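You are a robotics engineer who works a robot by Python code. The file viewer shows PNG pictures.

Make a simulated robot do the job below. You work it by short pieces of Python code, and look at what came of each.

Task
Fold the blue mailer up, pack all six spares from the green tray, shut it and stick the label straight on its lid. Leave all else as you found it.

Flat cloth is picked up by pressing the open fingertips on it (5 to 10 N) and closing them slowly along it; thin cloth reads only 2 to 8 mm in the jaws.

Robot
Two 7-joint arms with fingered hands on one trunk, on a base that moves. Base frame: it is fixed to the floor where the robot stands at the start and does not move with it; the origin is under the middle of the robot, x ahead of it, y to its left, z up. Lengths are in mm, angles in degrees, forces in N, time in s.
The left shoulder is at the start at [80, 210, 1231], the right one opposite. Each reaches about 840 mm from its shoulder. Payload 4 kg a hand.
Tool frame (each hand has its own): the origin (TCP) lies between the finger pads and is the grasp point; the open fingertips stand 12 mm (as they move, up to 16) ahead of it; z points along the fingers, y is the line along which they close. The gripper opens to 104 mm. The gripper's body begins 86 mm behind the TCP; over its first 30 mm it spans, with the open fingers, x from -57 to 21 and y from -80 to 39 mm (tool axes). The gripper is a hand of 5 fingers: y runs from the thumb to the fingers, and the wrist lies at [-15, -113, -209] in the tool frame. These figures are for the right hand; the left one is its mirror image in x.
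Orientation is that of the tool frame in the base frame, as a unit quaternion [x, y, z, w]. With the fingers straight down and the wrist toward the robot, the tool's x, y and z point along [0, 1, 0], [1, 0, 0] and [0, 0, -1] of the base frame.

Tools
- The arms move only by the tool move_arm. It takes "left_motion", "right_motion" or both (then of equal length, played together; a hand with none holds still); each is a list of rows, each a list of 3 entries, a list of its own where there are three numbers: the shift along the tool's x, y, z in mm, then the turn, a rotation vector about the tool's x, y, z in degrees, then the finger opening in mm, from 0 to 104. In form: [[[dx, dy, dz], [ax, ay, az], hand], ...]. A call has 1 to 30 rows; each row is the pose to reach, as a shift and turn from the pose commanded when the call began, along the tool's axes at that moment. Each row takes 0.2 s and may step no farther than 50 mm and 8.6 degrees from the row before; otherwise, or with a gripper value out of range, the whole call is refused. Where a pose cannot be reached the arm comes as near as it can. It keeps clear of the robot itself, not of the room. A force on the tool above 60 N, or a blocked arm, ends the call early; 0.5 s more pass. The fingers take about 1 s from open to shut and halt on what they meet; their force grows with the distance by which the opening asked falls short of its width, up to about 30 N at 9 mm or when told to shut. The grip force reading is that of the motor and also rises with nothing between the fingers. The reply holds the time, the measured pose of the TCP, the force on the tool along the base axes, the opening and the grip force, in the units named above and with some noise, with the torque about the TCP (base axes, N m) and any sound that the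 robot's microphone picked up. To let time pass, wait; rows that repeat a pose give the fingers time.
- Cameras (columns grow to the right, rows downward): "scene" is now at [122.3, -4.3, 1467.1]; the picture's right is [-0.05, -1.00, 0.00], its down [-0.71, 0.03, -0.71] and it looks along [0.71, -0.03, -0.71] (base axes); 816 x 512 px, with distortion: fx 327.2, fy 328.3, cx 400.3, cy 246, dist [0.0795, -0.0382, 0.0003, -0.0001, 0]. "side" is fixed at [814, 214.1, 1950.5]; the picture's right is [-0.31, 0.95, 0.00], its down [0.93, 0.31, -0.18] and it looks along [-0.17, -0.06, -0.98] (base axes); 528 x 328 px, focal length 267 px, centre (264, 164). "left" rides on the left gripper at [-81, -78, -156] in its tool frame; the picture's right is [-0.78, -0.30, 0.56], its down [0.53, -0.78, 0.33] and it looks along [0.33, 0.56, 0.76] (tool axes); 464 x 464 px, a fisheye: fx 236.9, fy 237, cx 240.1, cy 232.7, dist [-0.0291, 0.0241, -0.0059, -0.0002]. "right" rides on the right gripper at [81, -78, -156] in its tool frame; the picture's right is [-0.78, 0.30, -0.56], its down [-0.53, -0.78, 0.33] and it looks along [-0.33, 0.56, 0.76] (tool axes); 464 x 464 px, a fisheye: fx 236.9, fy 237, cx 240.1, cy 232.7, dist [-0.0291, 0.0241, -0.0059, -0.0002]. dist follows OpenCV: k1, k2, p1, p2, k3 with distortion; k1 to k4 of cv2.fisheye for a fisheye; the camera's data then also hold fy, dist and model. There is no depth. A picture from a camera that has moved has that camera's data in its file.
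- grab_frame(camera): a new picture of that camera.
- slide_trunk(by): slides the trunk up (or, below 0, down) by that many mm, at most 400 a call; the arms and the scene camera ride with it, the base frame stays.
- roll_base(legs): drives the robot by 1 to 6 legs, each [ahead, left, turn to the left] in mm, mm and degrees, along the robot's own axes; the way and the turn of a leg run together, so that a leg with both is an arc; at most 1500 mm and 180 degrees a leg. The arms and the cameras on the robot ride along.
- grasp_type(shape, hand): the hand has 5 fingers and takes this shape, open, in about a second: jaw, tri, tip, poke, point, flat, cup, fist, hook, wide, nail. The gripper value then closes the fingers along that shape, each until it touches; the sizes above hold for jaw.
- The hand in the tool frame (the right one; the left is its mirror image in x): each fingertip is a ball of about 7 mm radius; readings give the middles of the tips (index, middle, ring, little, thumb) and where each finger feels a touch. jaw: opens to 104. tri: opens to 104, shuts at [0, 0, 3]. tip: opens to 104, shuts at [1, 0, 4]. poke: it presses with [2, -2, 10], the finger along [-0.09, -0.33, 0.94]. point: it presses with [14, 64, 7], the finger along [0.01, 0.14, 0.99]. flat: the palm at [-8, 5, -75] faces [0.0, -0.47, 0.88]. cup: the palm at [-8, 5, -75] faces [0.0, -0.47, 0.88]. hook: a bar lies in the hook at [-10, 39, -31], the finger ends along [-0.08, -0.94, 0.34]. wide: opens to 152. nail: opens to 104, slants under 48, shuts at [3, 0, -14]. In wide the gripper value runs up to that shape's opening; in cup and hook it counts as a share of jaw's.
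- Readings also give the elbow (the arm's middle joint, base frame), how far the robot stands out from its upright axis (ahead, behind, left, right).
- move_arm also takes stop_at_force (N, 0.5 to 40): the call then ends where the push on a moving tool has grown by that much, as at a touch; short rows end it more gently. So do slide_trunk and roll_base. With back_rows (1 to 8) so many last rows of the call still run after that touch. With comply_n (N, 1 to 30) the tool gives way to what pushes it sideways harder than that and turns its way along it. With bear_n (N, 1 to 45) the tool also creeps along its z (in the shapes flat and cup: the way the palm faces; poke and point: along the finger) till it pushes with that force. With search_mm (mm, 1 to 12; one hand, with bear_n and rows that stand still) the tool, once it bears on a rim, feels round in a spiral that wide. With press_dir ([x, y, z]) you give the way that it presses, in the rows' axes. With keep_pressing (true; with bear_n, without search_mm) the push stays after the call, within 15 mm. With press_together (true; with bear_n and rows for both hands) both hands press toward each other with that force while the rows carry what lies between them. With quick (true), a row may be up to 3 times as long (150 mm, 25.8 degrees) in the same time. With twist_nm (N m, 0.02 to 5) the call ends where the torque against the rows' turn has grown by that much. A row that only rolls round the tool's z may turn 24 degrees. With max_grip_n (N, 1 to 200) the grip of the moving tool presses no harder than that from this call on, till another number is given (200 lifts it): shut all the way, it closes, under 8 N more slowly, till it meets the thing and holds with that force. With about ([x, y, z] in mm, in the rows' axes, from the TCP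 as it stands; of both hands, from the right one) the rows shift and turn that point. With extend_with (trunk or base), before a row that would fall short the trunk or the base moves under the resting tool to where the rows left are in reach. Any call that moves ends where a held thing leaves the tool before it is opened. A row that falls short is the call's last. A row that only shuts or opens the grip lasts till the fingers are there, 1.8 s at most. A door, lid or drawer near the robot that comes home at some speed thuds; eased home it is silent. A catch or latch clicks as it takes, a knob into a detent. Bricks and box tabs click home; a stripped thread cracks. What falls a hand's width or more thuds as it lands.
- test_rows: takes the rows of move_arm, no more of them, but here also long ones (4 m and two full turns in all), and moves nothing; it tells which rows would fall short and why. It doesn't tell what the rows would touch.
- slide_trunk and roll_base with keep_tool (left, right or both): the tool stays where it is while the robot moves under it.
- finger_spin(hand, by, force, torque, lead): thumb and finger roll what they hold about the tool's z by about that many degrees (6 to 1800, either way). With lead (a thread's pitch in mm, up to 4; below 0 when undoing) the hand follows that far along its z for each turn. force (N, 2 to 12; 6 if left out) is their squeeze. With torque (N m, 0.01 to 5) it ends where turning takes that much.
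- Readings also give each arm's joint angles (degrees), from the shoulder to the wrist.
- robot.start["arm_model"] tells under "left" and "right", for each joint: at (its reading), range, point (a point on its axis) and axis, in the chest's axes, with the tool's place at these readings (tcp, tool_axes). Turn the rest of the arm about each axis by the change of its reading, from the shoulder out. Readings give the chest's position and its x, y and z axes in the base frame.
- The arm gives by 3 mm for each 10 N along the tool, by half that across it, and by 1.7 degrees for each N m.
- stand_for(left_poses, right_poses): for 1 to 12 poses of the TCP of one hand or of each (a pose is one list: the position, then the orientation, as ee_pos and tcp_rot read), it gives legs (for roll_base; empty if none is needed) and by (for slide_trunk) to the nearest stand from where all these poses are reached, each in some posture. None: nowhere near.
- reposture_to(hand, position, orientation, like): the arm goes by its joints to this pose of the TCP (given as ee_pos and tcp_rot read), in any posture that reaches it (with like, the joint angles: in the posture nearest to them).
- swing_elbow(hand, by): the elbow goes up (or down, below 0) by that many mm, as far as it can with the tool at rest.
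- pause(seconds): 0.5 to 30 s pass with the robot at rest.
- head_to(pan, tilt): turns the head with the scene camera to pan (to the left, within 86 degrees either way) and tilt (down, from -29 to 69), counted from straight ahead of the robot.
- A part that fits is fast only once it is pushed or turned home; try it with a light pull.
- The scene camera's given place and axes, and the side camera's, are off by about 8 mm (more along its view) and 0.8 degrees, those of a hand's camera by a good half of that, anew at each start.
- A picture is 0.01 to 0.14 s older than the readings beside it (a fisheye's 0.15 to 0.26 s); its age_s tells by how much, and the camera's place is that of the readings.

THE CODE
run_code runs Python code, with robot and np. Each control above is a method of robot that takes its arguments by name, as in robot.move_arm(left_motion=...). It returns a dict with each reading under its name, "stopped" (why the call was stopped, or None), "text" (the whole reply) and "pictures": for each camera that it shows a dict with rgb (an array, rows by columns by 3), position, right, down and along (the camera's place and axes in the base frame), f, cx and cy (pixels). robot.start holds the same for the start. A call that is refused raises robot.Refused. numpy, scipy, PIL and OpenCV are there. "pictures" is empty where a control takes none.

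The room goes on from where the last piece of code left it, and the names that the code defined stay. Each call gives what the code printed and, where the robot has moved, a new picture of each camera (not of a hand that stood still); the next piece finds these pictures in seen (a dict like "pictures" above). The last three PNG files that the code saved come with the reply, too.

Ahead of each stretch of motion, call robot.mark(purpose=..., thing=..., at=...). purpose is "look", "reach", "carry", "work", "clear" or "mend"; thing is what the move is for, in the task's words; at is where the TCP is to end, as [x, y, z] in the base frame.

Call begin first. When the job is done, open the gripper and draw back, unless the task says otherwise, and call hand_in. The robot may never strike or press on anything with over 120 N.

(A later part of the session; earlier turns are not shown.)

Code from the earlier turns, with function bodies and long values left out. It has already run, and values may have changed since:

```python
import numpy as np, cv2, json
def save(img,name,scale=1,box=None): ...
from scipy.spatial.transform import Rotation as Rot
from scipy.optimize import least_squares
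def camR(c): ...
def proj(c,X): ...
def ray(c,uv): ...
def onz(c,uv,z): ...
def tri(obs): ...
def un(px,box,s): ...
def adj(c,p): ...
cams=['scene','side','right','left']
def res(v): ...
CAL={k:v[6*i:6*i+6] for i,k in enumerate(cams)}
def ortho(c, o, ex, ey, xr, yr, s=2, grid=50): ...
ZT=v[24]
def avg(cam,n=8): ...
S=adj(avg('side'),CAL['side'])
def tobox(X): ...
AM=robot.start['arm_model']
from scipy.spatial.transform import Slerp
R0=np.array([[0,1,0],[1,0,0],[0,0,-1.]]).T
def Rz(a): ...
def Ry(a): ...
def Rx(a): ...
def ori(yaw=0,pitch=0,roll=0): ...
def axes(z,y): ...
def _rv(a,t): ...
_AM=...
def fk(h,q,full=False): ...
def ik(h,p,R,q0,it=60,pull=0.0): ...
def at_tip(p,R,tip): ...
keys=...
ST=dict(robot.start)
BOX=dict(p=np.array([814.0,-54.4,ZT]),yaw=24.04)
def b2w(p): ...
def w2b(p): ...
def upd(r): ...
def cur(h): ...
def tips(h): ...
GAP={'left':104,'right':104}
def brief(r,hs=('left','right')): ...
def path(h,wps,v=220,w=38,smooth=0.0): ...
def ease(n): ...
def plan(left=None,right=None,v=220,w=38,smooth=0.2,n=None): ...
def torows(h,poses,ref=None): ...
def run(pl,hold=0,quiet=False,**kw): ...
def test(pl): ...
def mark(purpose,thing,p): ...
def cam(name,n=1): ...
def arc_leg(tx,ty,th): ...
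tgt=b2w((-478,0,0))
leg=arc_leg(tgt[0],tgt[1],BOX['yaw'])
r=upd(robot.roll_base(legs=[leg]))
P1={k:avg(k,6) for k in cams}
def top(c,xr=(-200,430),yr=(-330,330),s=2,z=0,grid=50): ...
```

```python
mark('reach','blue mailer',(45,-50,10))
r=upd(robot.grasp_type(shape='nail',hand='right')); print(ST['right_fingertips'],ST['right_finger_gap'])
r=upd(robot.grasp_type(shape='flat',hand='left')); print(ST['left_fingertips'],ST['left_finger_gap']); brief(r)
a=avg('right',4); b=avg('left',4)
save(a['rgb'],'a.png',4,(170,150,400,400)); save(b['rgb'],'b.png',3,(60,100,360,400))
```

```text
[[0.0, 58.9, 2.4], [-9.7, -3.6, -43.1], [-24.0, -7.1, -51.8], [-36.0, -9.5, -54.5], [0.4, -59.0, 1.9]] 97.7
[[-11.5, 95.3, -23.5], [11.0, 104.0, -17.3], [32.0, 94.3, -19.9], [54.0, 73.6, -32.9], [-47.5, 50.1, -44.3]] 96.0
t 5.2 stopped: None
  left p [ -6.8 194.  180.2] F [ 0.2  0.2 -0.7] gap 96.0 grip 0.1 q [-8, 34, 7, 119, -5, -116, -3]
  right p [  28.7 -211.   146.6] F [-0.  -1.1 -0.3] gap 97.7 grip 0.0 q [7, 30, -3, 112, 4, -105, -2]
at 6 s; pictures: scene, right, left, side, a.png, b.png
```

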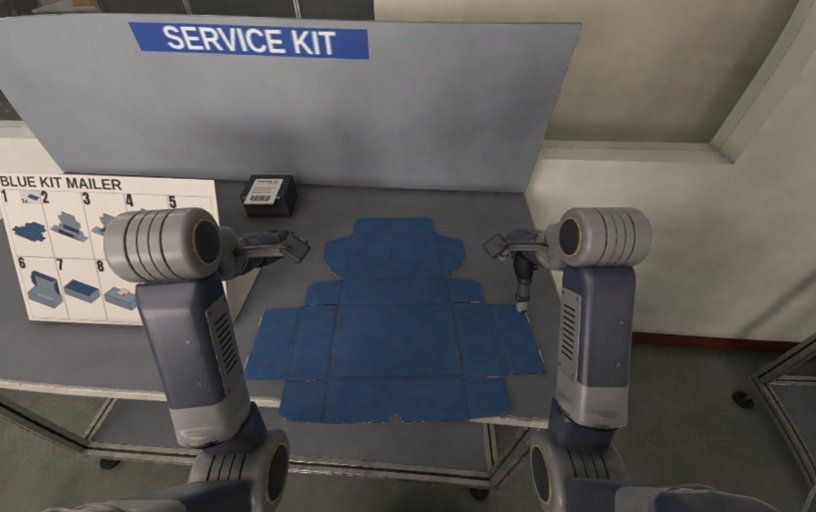

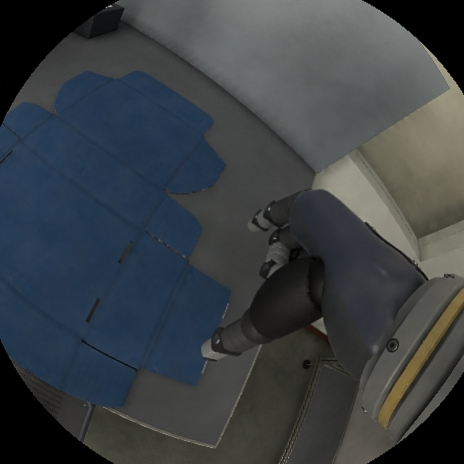

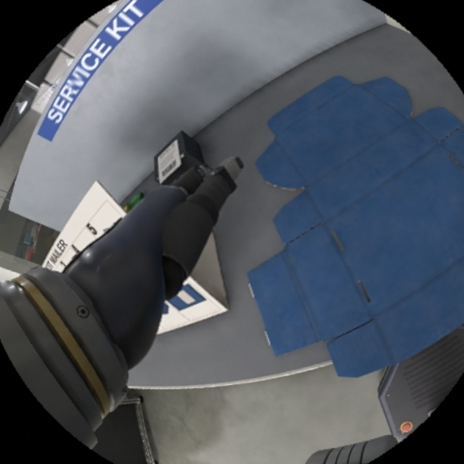

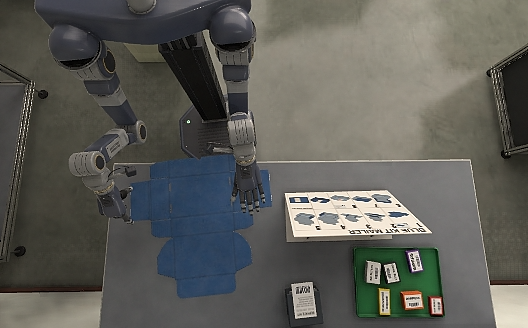

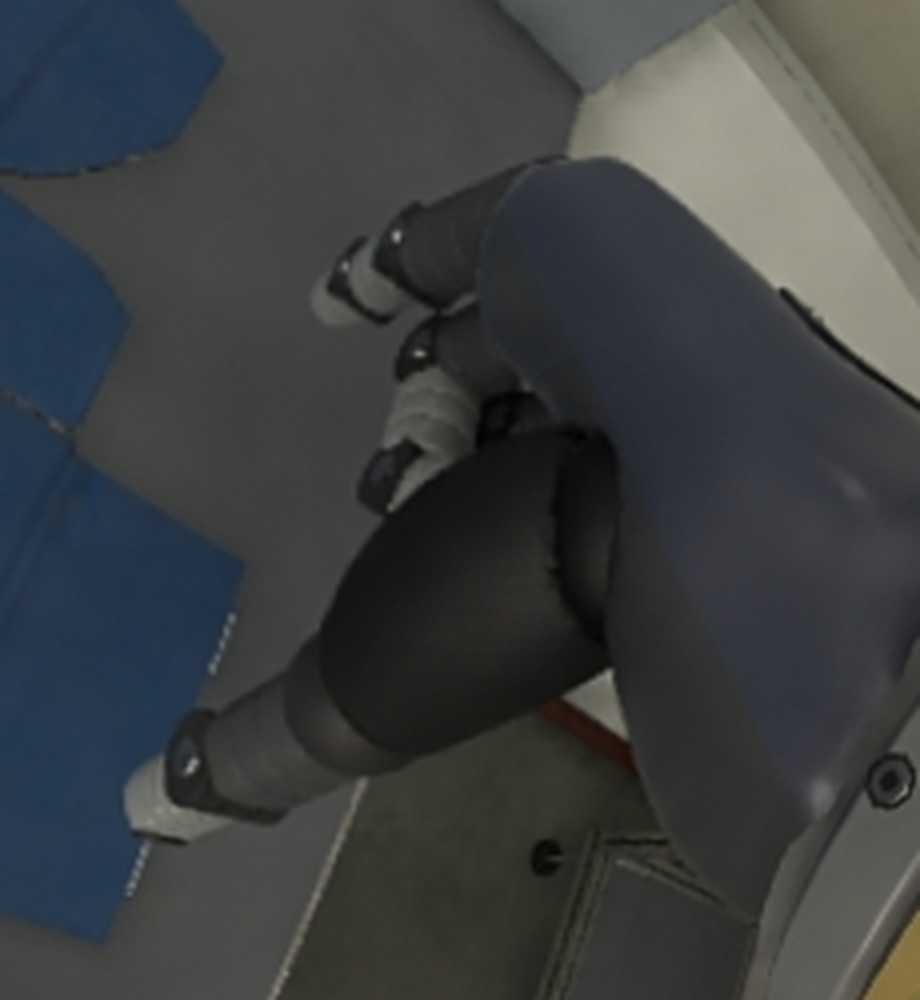

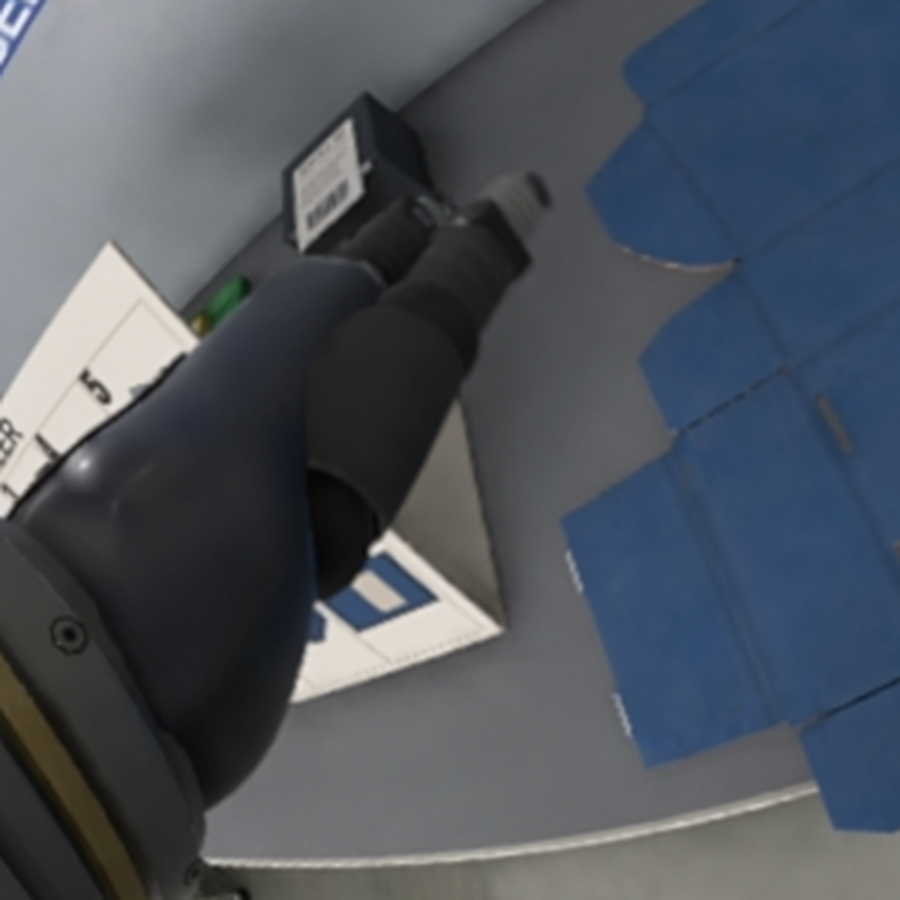

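```python
MID=np.array([11,104,-17.3])
def Lp(p,yaw,pitch,tip=MID): R=ori(yaw,pitch); return (at_tip(p,R,tip),R)
pl=plan(left=[Lp((-40,130,60),-20,8),Lp((-178,80,22),-30,16),Lp((-182,74,-20),-30,18)+(None,120),Lp((-142,62,-21),-30,18)+(None,90)],
        right=[((36,-70,60),ori(28,0),66),((38,-55,19),ori(30,0),66,60)],smooth=0.15)
test(pl)
def chest():
    A=np.array(ST['chest axes']).T; return np.array(ST['chest position']),A
def sim(pl,every=3):
    cp,A=chest(); out={}
    for h,x in pl.items():
        q=ST[h+'_joint angles']; out[h]=[]
        for i,(p,R,g) in enumerate(x):
            q,ep,er=ik(h,A.T@(b2w(p)-cp),A.T@Rz(BOX['yaw'])@R,q,it=25,pull=0.15); out[h].append(q)
            if i%every==0 or i==len(x)-1 or ep>3:
                pp=fk(h,q,True)[2]; print(h,i,q.round(0).astype(int).tolist(),'err',round(ep),round(er),'elb',w2b(cp+A@pp[3]).round(0),'wr',w2b(cp+A@pp[5]).round(0))
    return out
_=sim(pl)
for p,R,g in pl['left']: print((p+R@MID).round(0),end=' ')
```

```text
test 14 rows: every row is in reach
left fingertips at the last pose, as now bent (base frame): [[645.0, -77.0, 838.0], [659.0, -57.0, 837.0], [652.0, -34.0, 838.0], [629.0, -10.0, 840.0], [598.0, -101.0, 847.0]]
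right fingertips at the last pose, as now bent (base frame): [[904.0, -43.0, 871.0], [876.0, -97.0, 921.0], [886.0, -110.0, 928.0], [894.0, -118.0, 935.0], [835.0, -138.0, 872.0]]
left 0 [-9, 28, 8, 122, -3, -112, -4] err 0 0 elb [-269.  193.  103.] wr [-136.  208.  372.]
left 3 [-11, -9, 9, 134, 10, -83, -9] err 0 0 elb [-458.  222.   84.] wr [-223.  213.  272.]
left 6 [-14, -49, 5, 133, 22, -38, -24] err 0 0 elb [-625.  268.  195.] wr [-329.  216.  187.]
left 9 [-26, -63, -2, 121, 30, -4, -33] err 0 0 elb [-642.  333.  261.] wr [-407.  212.  117.]
left 12 [-24, -54, -1, 116, 29, -8, -33] err 0 0 elb [-626.  317.  219.] wr [-378.  201.   95.]
left 13 [-24, -53, -1, 116, 29, -9, -33] err 0 0 elb [-623.  312.  212.] wr [-370.  199.   94.]
right 0 [7, 29, -4, 112, 5, -103, -2] err 0 0 elb [-259. -221.  105.] wr [ -83. -221.  349.]
right 3 [3, 24, -8, 108, 8, -95, -5] err 0 0 elb [-281. -213.   96.] wr [ -73. -181.  311.]
right 6 [-1, 22, -12, 101, 12, -87, -9] err 0 0 elb [-291. -208.   92.] wr [ -59. -142.  272.]
right 9 [-1, 21, -14, 98, 12, -82, -10] err 0 0 elb [-298. -208.   90.] wr [ -55. -131.  250.]
right 12 [-1, 19, -14, 96, 13, -78, -11] err 0 0 elb [-304. -208.   88.] wr [ -53. -126.  231.]
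right 13 [-1, 19, -15, 96, 13, -78, -11] err 0 0 elb [-305. -209.   88.] wr [ -53. -125.  228.]
[ 84. 198. 183.] [ 60. 185. 159.] [ 32. 169. 131.] [  4. 153. 102.] [-26. 138.  75.] [-61. 122.  55.] [-102.  107.   43.] [-143.   92.   32.] [-172.   81.   17.] [-180.   77.   -2.] [-176.   73.  -17.] [-163.   68.  -20.] [-149.   64.  -21.] [-142.   62.  -21.]
at 8 s; pictures: scene, side
```

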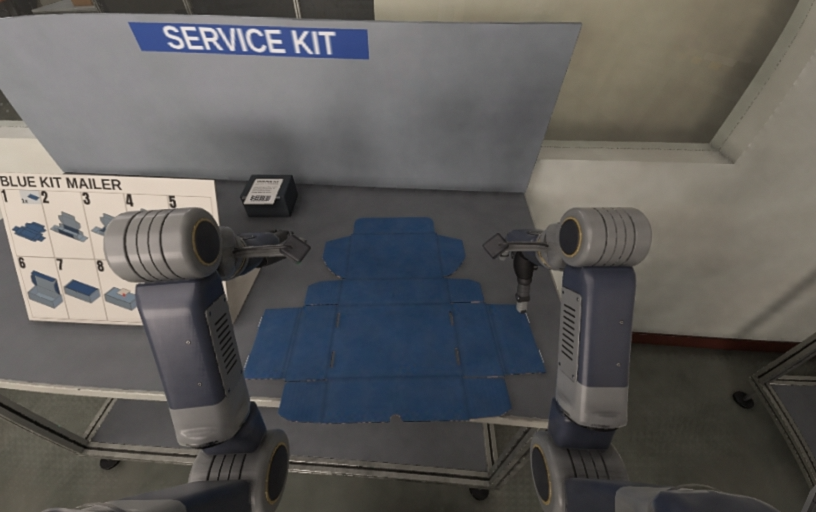

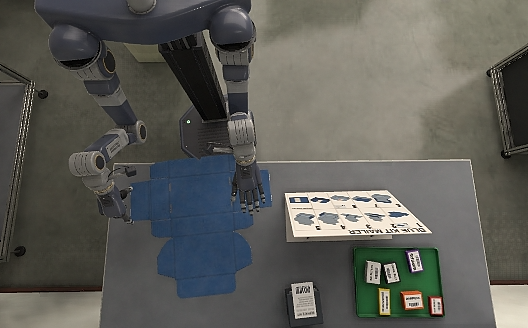

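```python
mark('reach','blue mailer front wall',pl['left'][-1][0])
r=run(pl)
def press(h,f,n=5,keep=True,d=None,**kw):
    if d is not None: kw['press_dir']=(cur(h)[1].T@np.array(d,float)).round(4).tolist()
    r=upd(robot.move_arm(**{h+'_motion':[[[0,0,0],[0,0,0],GAP[h]]]*n},bear_n=f,keep_pressing=keep,**kw)); brief(r,(h,)); return r
if not r['stopped']:
    mark('work','blue mailer base',(38,-55,10))
    r=press('right',10,6)
    print(tips('right'),ST['right_fingertips']); print(tips('left'))
```

```text
t 12.5 stopped: None
  left p [-229.9   98.3  -69. ] F [-0.6  0.2 -0.2] gap 96.0 grip 0.1 q [-24, -54, -2, 116, 28, -9, -32]
  right p [ 37.3 -54.5  20.8] F [ 0.5 -0.6  0. ] gap 66.2 grip 0.1 q [-4, 19, -12, 96, 12, -78, -12]
  | left joints allow a turn about the tool's z of: [60.0, -30.0]
  | right joints allow a turn about the tool's z of: [190.0, -170.0]
t 14.2 stopped: None
  right p [ 37.9 -54.8   7.1] F [-1.2  1.2 11. ] gap 66.1 grip 0.1 q [-4, 18, -12, 95, 12, -76, -12]
  | left_mean force: [0.17, -0.09, -0.13]
  | right_mean force: [-0.26, 0.06, 5.38]
  | right_still pressing with: 10
  | right_touch: [[3.5, 42.5, 7.7], -, -, -, [-5.1, -41.8, 7.6]]
  | right joints allow a turn about the tool's z of: [190.0, -170.0]
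[[ 71.9 -34.2   7.1]
 [ 39.2 -64.8  54. ]
 [ 43.3 -80.2  62. ]
 [ 50.  -90.5  68.8]
 [  3.3 -74.5   8. ]] [[0.9, 39.8, 0.1], [-9.5, -3.7, -46.9], [-24.9, -7.8, -54.8], [-37.2, -7.1, -61.6], [0.1, -39.8, -1.0]]
[[-164.4   48.8  -15.4]
 [-144.7   61.   -16.8]
 [-141.4   85.   -16.1]
 [-151.7  118.6  -12.5]
 [-217.5   45.4   -7.8]]
at 14 s; pictures: scene, right, left, side
```

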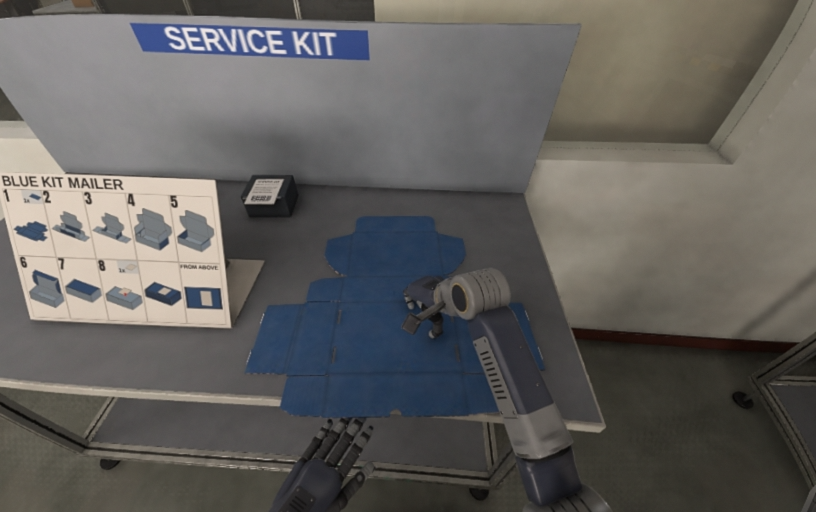

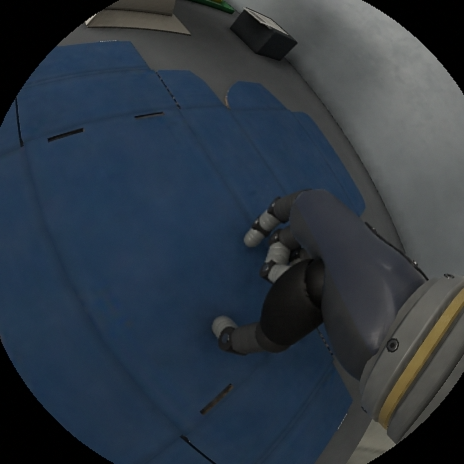

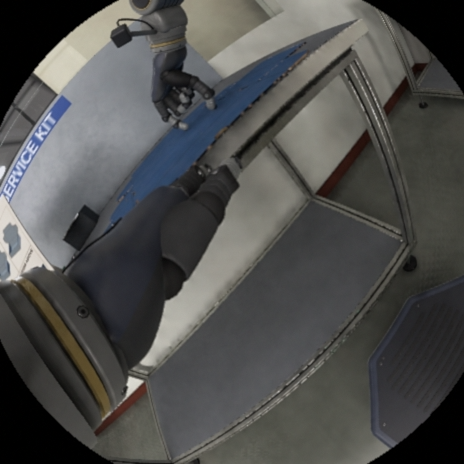

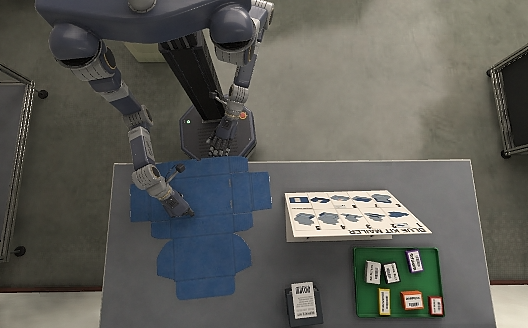

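```python
c=cam('scene',6)
save(top(c,(-200,430),(-330,330),s=1.6),'a.png')
save(c['rgb'],'b.png',6,(0,170,250,335))
save(top(cam('right',4),(-180,300),(-250,310),s=2),'c.png')
print(ST['chest position'],ST['robot x, y, heading'])
```

```text
[384.6, -243.7, 1231.6] [385.5, -244.8, 24.8]
at 14 s; pictures: a.png, b.png, c.png
```

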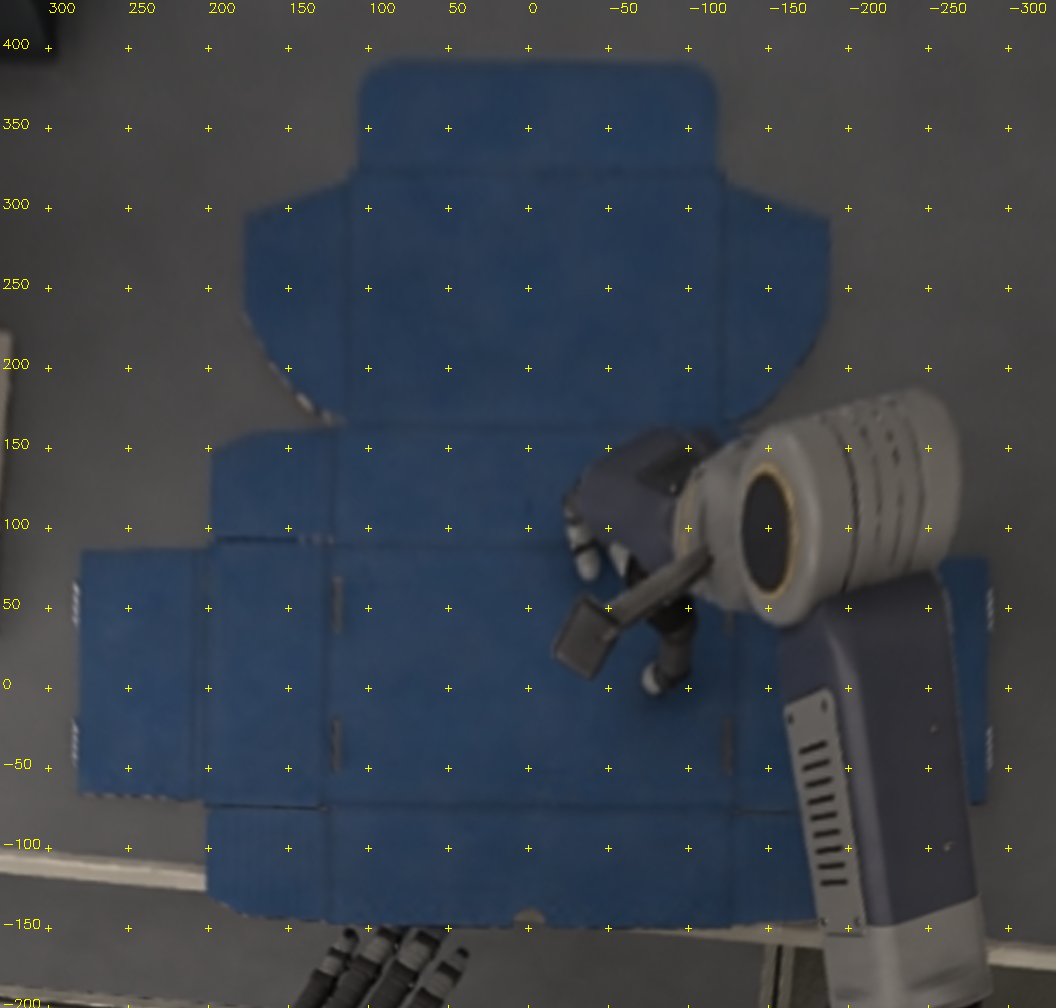

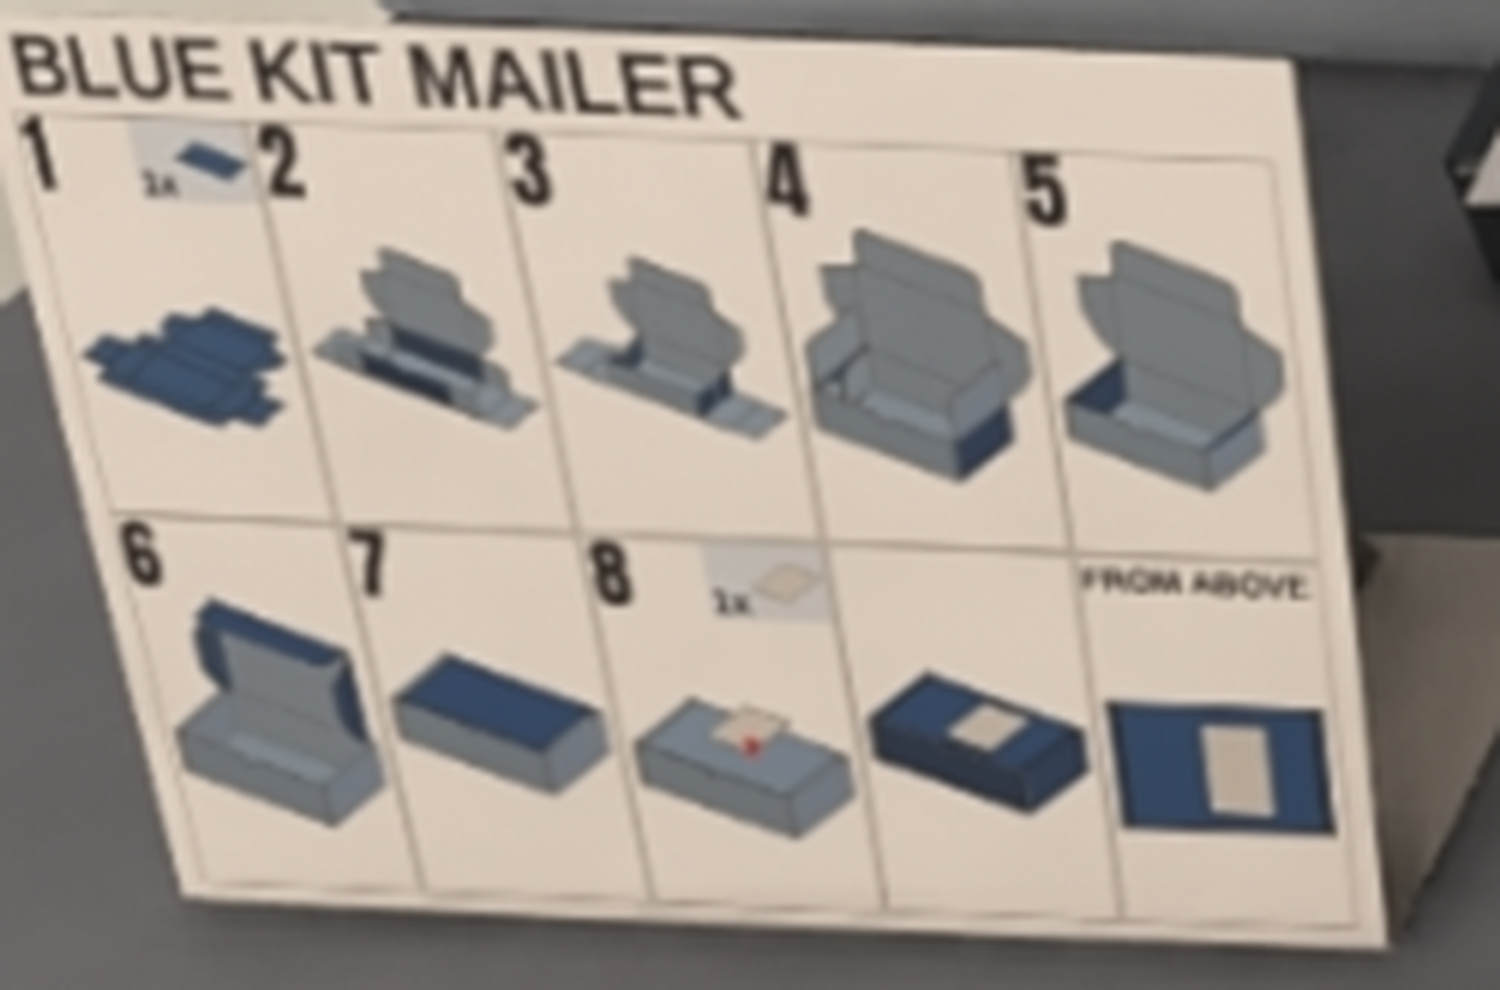

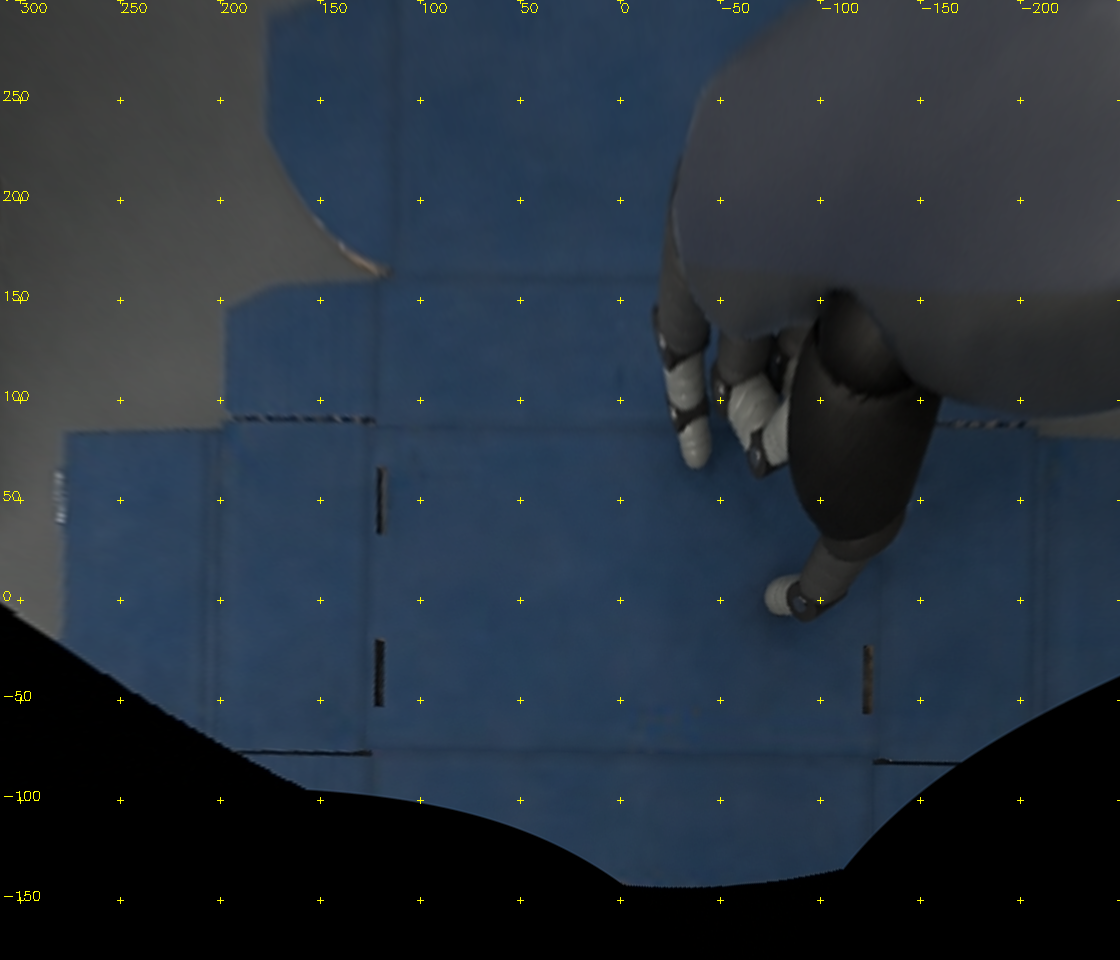

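```python
def shiftbox(dx,dy,dyaw,dz=0): BOX['p']=b2w((dx,dy,dz)); BOX['yaw']+=dyaw
shiftbox(6,-2,-0.7,-0.5)
def fw(th,r,y=64,off=8):
    t=np.radians(th); return np.array([-81-r*np.cos(t)-off*np.sin(t),y,r*np.sin(t)-off*np.cos(t)])
MID=np.array(ST['left_fingertips'][1])
wp=[Lp(fw(0,66),-29,18)+(None,60)]+[Lp(fw(t,r_),-29+t/12,18-t/10) for t,r_ in [(15,64),(30,61),(45,60),(60,60),(75,60),(90,60),(105,60),(120,60)]]
pl=plan(left=wp,v=75,smooth=0.1)
mark('work','blue mailer front wall',pl['left'][-1][0])
r=run(pl,hold=2); print(tips('left')); brief(r,('right',))
```

```text
t 17.5 stopped: None
  left p [-156.3   88.    27.7] F [-4.1  2.  -1. ] gap 96.0 grip 0.1 q [16, -31, -32, 133, -6, -63, -14]
  | left_mean force: [-4.45, 0.19, -0.49]
  | left_touch: [-, [15.2, 113.1, -18.4], -, -, -]
  | right_mean force: [1.83, 0.29, 8.23]
  | right_still pressing with: 10
  | right_touch: [[3.4, 41.9, 7.0], -, -, -, [-5.5, -41.3, 8.3]]
  | left joints allow a turn about the tool's z of: [90.0, -10.0]
[[ -72.1   48.    62.6]
 [ -54.    65.    57.5]
 [ -55.4   88.9   60.8]
 [ -72.2  118.    69.4]
 [-121.    33.7   79.5]]
t 17.5 stopped: None
  right p [ 33.8 -52.7   7. ] F [ 2.3 -0.7  9.8] gap 66.0 grip 0.1 q [-4, 18, -12, 94, 12, -75, -12]
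  | left_mean force: [-4.45, 0.19, -0.49]
  | left_touch: [-, [15.2, 113.1, -18.4], -, -, -]
  | right_mean force: [1.83, 0.29, 8.23]
  | right_still pressing with: 10
  | right_touch: [[3.4, 41.9, 7.0], -, -, -, [-5.5, -41.3, 8.3]]
  | left joints allow a turn about the tool's z of: [90.0, -10.0]
at 17 s; pictures: scene, left, side
```

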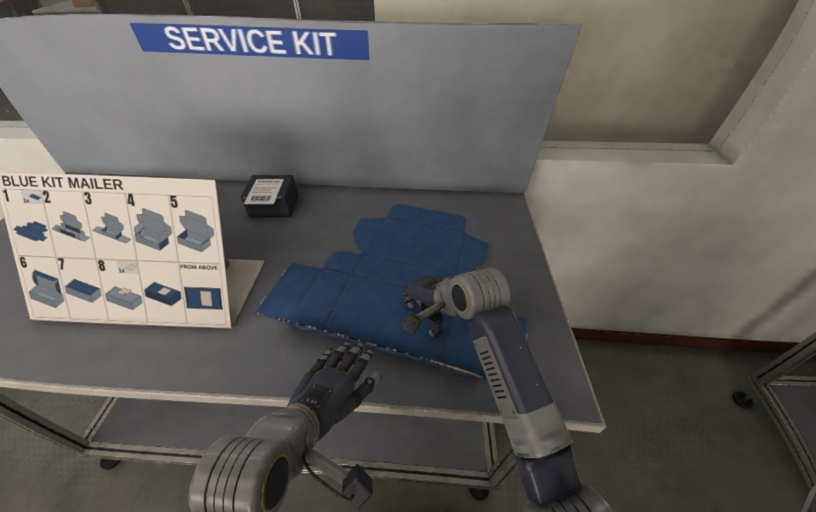

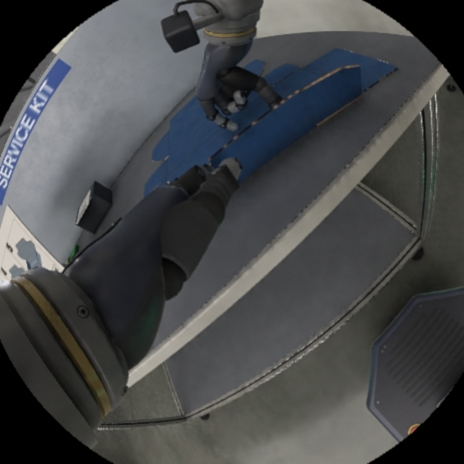

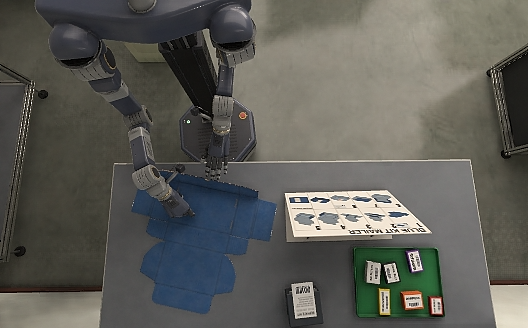

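```python
# panel: parent, hinge point, hinge axis (positive = fold up/in), flat polygon
PAN={'base':(None,None,None,[(-81,-128),(-81,128),(81,128),(81,-128)]),
'front':('base',(-81,0),(0,1,0),[(-81,-125),(-81,125),(-156,125),(-156,11),(-145,0),(-156,-11),(-156,-125)]),
'back':('base',(81,0),(0,-1,0),[(81,-125),(81,125),(156.5,125),(156.5,-125)]),
'lid':('back',(156.5,0),(0,-1,0),[(156.5,-116),(156.5,116),(315,116),(315,-116)]),
'tuck':('lid',(315,0),(0,-1,0),[(315,-112),(315,112),(366,112),(379,106),(385,92),(385,-92),(379,-106),(366,-112)])}
for s_,sg in (('L',1),('R',-1)):
    m=lambda L:[(x,sg*y) for x,y in L]
    PAN['fear'+s_]=('front',(0,sg*125),(sg,0,0),m([(-84,125),(-84,201),(-139,201),(-151,176),(-154,125)]))
    PAN['bear'+s_]=('back',(0,sg*125),(sg,0,0),m([(84,125),(84,201),(139,201),(151,176),(154,125)]))
    PAN['dust'+s_]=('lid',(0,sg*116),(sg,0,0),m([(159,116),(162,128),(175,146),(197,165),(228,182),(287,182),(309,116)]))
    PAN['out'+s_]=('base',(0,sg*128),(sg,0,0),m([(-81,128),(-81,202),(81,202),(81,128)]))
    PAN['rim'+s_]=('out'+s_,(0,sg*202),(sg,0,0),m([(-78,202),(-78,209),(78,209),(78,202)]))
    PAN['in'+s_]=('rim'+s_,(0,sg*209),(sg,0,0),m([(-78,209),(-76,282),(-57,282),(-56,286),(-30,286),(-29,282),(29,282),(30,286),(56,286),(57,282),(76,282),(78,209)]))
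ANG={k:0. for k in PAN}
def pT(k,A=None):
    A=A or ANG; par,hp,ax,_=PAN[k]
    if par is None: return np.eye(3),np.zeros(3)
    R,t=pT(par,A); Ri=_rv(np.array(ax,float),np.radians(A[k])); hp=np.array([*hp,0.]); return R@Ri,R@(hp-Ri@hp)+t
def ppt(k,xy,off=0,A=None):
    R,t=pT(k,A); return R@np.array([xy[0],xy[1],off],float)+t
def poly(k,A=None): return np.array([ppt(k,p,0,A) for p in PAN[k][3]])
def view(c,box=None,s=3,wire=True,gain=1.0,marks=(),only=None):
    H,W=c['rgb'].shape[:2]; box=box or (0,0,W,H)
    im=np.clip(c['rgb'][box[1]:box[3],box[0]:box[2]]*float(gain),0,255).astype(np.uint8)
    im=np.ascontiguousarray(cv2.resize(im,None,fx=s,fy=s,interpolation=cv2.INTER_CUBIC))
    f=lambda X:((proj(c,np.array([b2w(x) for x in X]))-box[:2]+.5)*s-.5)
    if wire:
        for k in (only or PAN):
            Q=poly(k)
            for a,b in zip(Q,np.roll(Q,-1,0)):
                n=max(2,int(np.linalg.norm(b-a)/7)); X=a+np.linspace(0,1,n)[:,None]*(b-a)
                for u in f(X):
                    if np.all(np.abs(u)<5000): cv2.circle(im,(int(round(u[0])),int(round(u[1]))),1,(255,255,0),-1)
    for X in marks:
        u=f([X])[0]; cv2.drawMarker(im,(int(u[0]),int(u[1])),(255,0,0),cv2.MARKER_CROSS,10,1)
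    return im
def fit(ob,free=(),pose=True,apply=True):
    # ob: (camera, pixel, panel, flat xy)
    def res(v):
        A=dict(ANG); A.update(zip(free,v[3:])); r=[]
        for c,uv,k,xy in ob:
            X=ppt(k,xy,0,A)
            if pose: X=Rz(v[2])@X+[v[0],v[1],0]
            r+=list(proj(c,b2w(X))[0]-uv)
        return np.r_[r,v[:3]*1e-3,(v[3:]-[ANG[k] for k in free])*1e-3]
    s=least_squares(res,np.r_[0,0,0,[ANG[k] for k in free]]); print('fit',s.x.round(1),dict(zip(free,s.x[3:].round(1))),'res',s.fun[:2*len(ob)].round(1))
    if apply:
        if pose: shiftbox(*s.x[:3])
        ANG.update(zip(free,map(float,s.x[3:])))
c=cam('scene',4); cl=cam('left',4); cr=cam('right',4)
save(view(c,(240,190,560,400),4,False,1.3),'a.png'); save(view(cl,(120,20,420,220),4,False,1.3),'b.png'); save(view(cr,None,2,False,1.5),'c.png')
```

```text
at 17 s; pictures: a.png, b.png, c.png
```

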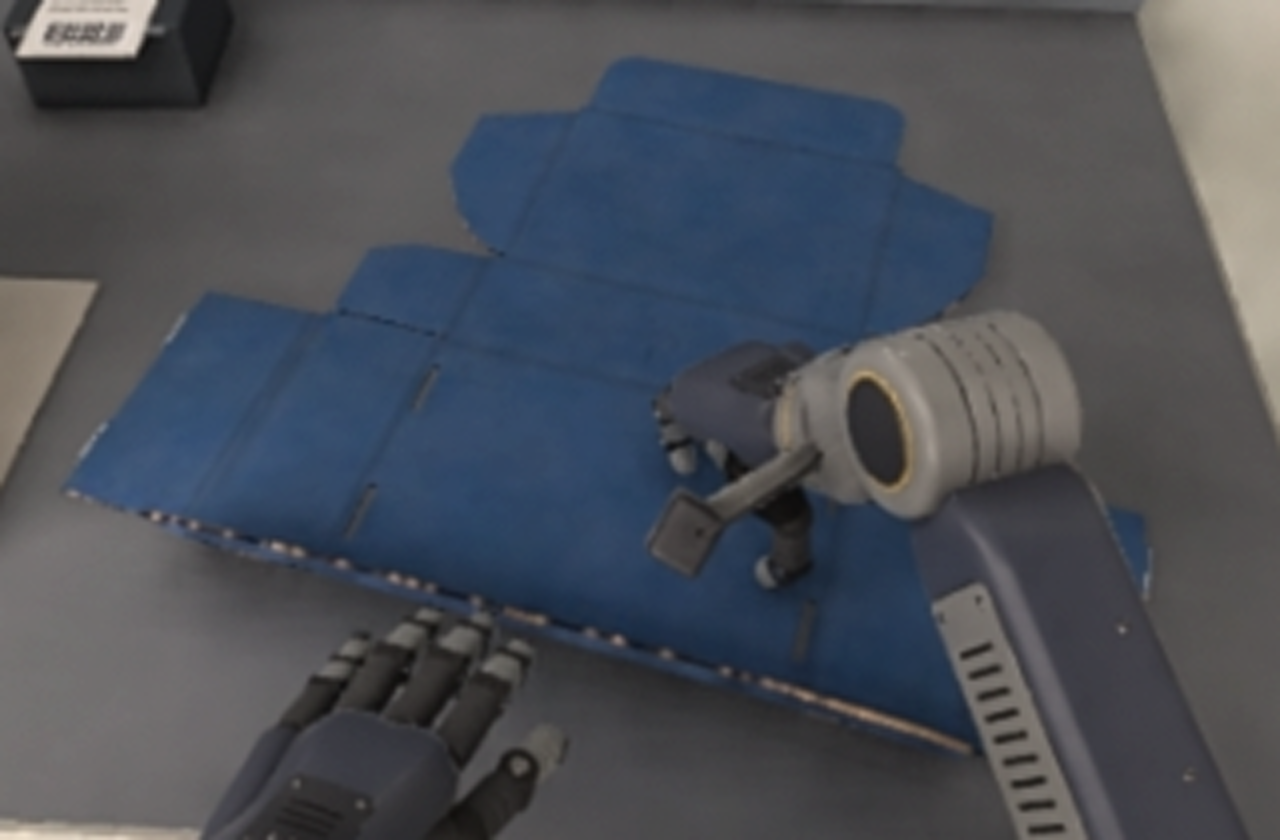

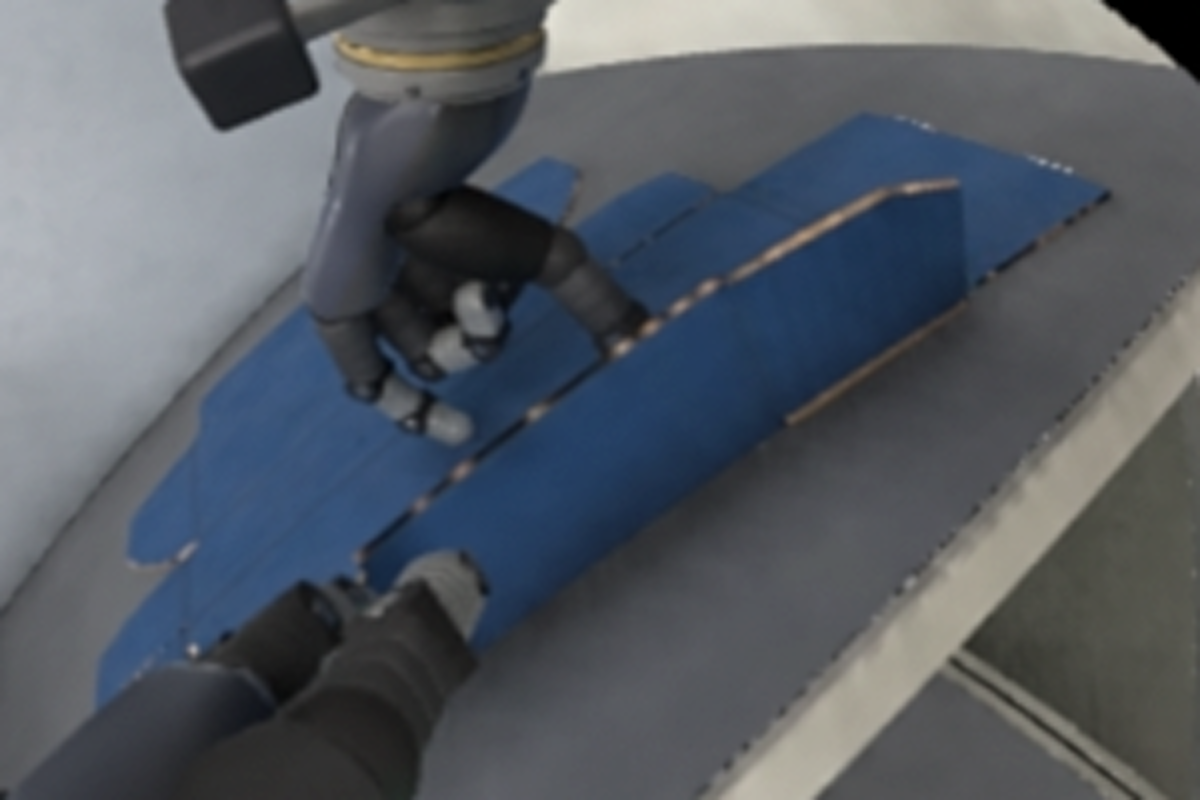

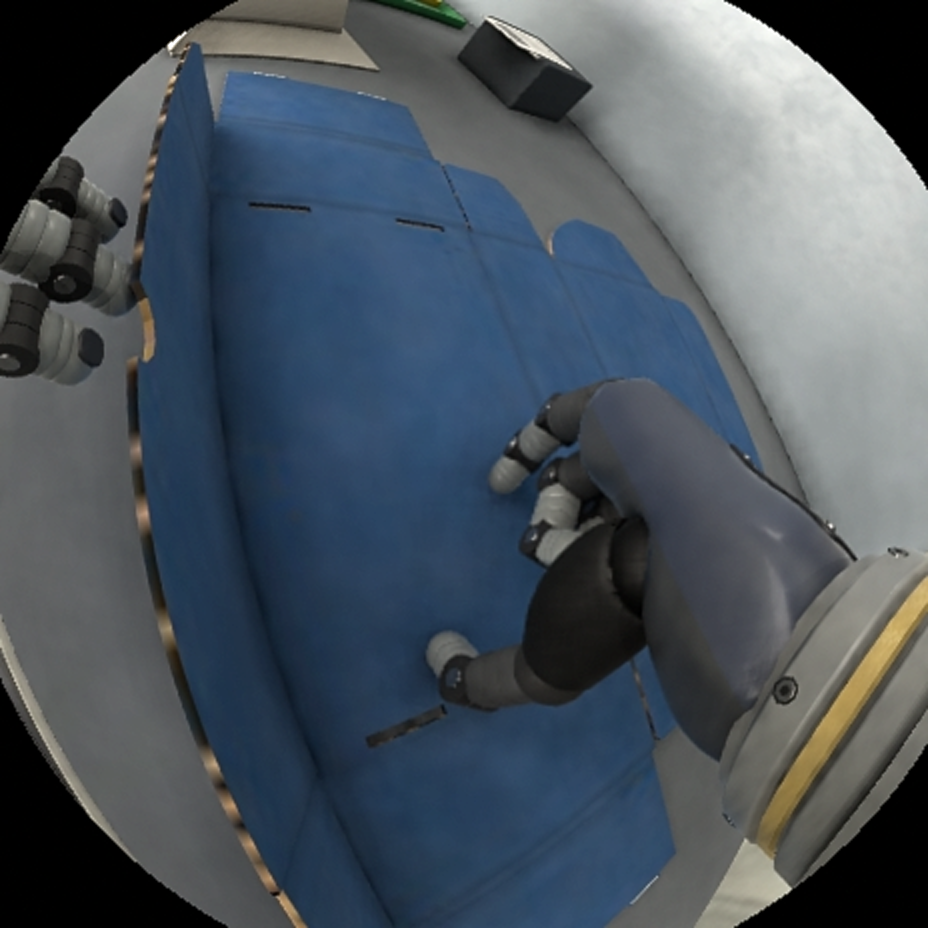

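```python
U=lambda px,box,s: np.array(un(px,box,s))
bs=(240,190); bl=(120,20); br=(0,0)
ANG['front']=70
ob=[(c,U((206,292),bs,4),'inL',(76,282)),(c,U((66,492),bs,4),'inL',(-76,282)),(c,U((992,213),bs,4),'dustR',(287,-182)),(c,U((482,115),bs,4),'dustL',(287,182)),(c,U((1143,513),bs,4),'inR',(76,-282)),
(c,U((361,510),bs,4),'base',(-43.5,121.5)),(c,U((427,386),bs,4),'base',(43.5,121.5)),(c,U((805,632),bs,4),'base',(-43.5,-121.5)),
(cr,U((280,207),br,2),'base',(-43.5,121.5)),(cr,U((420,225),br,2),'base',(43.5,121.5)),(cr,U((406,727),br,2),'base',(-43.5,-121.5)),(cr,U((675,851),br,2),'inR',(76,-282)),
(cl,U((863,112),bl,4),'inR',(76,-282)),(cl,U((1108,191),bl,4),'inR',(-76,-282)),(cl,U((958,181),bl,4),'fearR',(-139,-201)),(cl,U((362,550),bl,4),'front',(-156,-11)),(cr,U((134,361),br,2),'front',(-156,-11)),(cr,U((193,44),br,2),'fearL',(-139,201))]
fit(ob,('front',)); print(BOX)
save(view(c,(240,190,560,400),4,True,1.3),'a.png'); save(view(cr,None,2,True,1.5),'c.png')
print(tips('left'),tips('right'))
```

```text
fit [ 46.8  13.3 -17.3  66.1] {'front': np.float64(66.1)} res [-0.  -0.  -1.8 -0.2 -0.4  1.2 -0.2 -0.1 -0.8  1.6 -0.7  0.8 -0.9  1.  -1.2  0.5  0.2  1.6  0.9  1.4  0.7 -0.2 -1.8 -0.7 -1.1 -0.3  0.2 -0.7 -1.9 -2.4 -4.6
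  2.6 -0.7  3.3  2.1 -0.1]
{'p': array([858. , -23. , 853.2]), 'yaw': np.float64(6.058582481806276)}
[[-123.8   -2.2   62.6]
 [-111.6   19.4   57.5]
 [-120.    41.8   60.8]
 [-144.7   64.6   69.4]
 [-166.2  -30.4   79.5]] [[ 33.2 -36.7   7.1]
 [ 11.5 -76.1  53.9]
 [ 20.2 -89.5  61.8]
 [ 29.7 -97.2  68.7]
 [-19.2 -96.7   9.1]]
at 17 s; pictures: a.png, c.png
```

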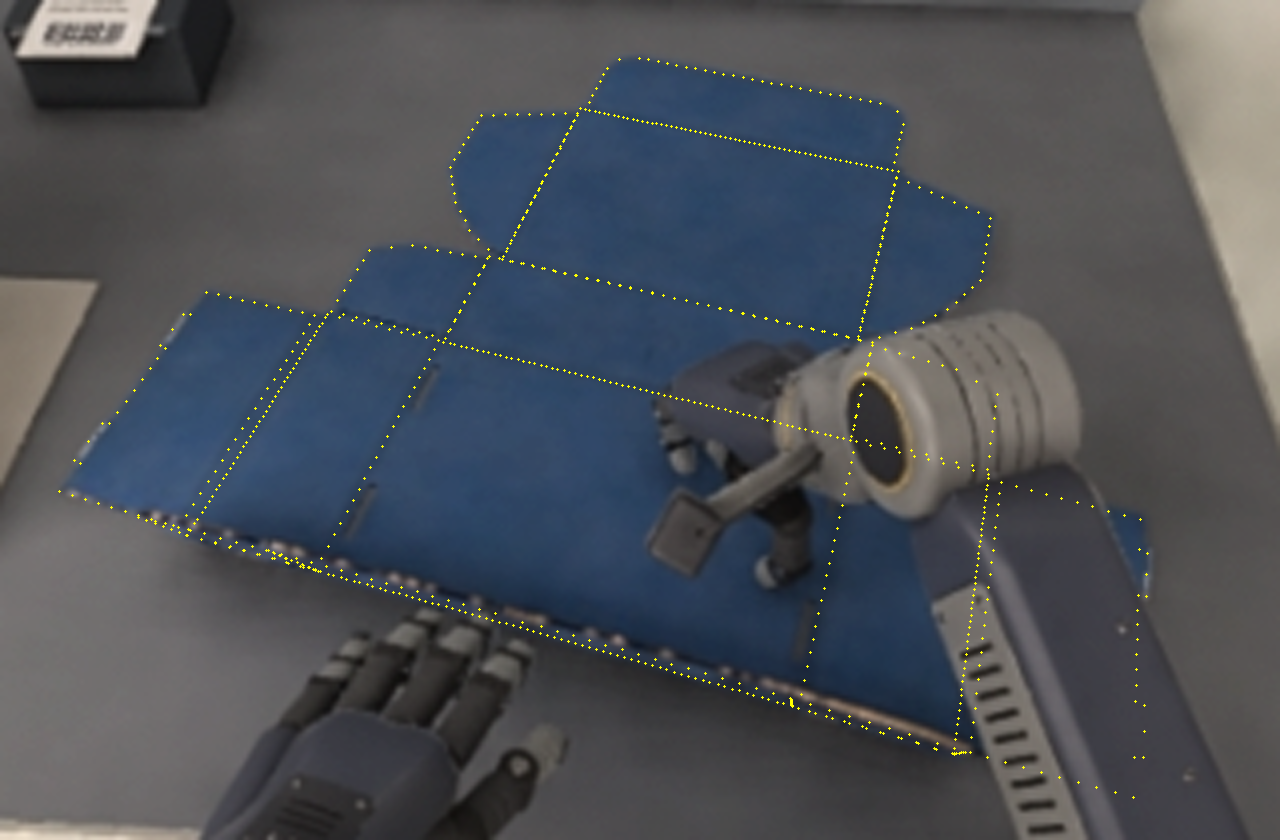

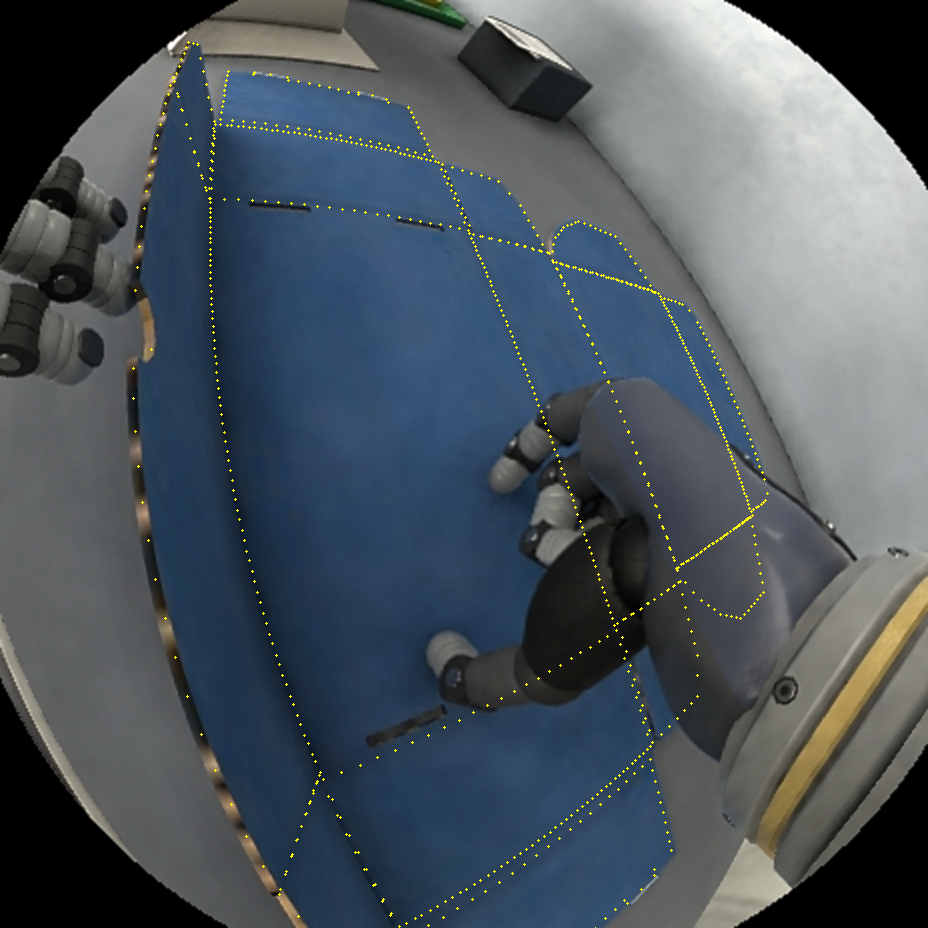

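```python
mark('work','blue mailer base',cur('right')[0])
r=press('right',22,5); print(tips('right'))
wp=[Lp(fw(t,60,y=19-(t-67)/6,off=10),-12,6-(t-67)/8) for t in (80,95,110,123)]
pl=plan(left=wp,v=55,smooth=0.1)
mark('work','blue mailer front wall',pl['left'][-1][0])
r=run(pl,hold=2); print(tips('left'))
c=cam('scene',3); cr=cam('right',3); ANG['front']=120
save(view(c,(240,190,560,400),3,True,1.3),'a.png'); save(view(cr,None,2,True,1.5),'c.png')
```

```text
t 19.0 stopped: None
  right p [  6.5 -67.3   6.5] F [ 1.3 -3.2 22.7] gap 65.1 grip 0.1 q [-4, 18, -12, 94, 12, -75, -13]
  | left_mean force: [-3.28, 1.1, -1.72]
  | left_touch: [-, [15.0, 113.0, -18.6], -, -, -]
  | right_mean force: [1.06, -1.11, 20.03]
  | right_still pressing with: 22
  | right_touch: [[3.1, 41.4, 8.6], -, -, -, [-4.3, -40.9, 7.5]]
  | right joints allow a turn about the tool's z of: [180.0, -170.0]
[[ 32.3 -37.1   6.8]
 [ 10.5 -76.5  53.5]
 [ 19.2 -89.8  61.4]
 [ 28.7 -97.5  68.3]
 [-19.3 -97.1   9.9]]
t 21.5 stopped: None
  left p [-159.4   19.6   43.5] F [-1.7  1.9  1.3] gap 96.0 grip 0.0 q [14, -2, -32, 123, 7, -86, -12]
  | left_mean force: [-3.17, 1.2, 0.3]
  | left_touch: [-, -, [38.7, 104.0, -23.5], -, -]
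  | right_mean force: [-1.45, -2.24, 21.61]
  | right_still pressing with: 22
  | right_touch: [[2.9, 42.4, 8.4], -, -, -, [-4.8, -39.1, 7.3]]
  | left joints allow a turn about the tool's z of: [220.0, -70.0]
[[ -68.2  -11.4   68.8]
 [ -50.6    4.5   67.8]
 [ -57.9   31.4   67.9]
 [ -74.1   56.6   80.4]
 [-113.3  -31.7   89.7]]
at 21 s; pictures: scene, left, side, a.png, c.png
```

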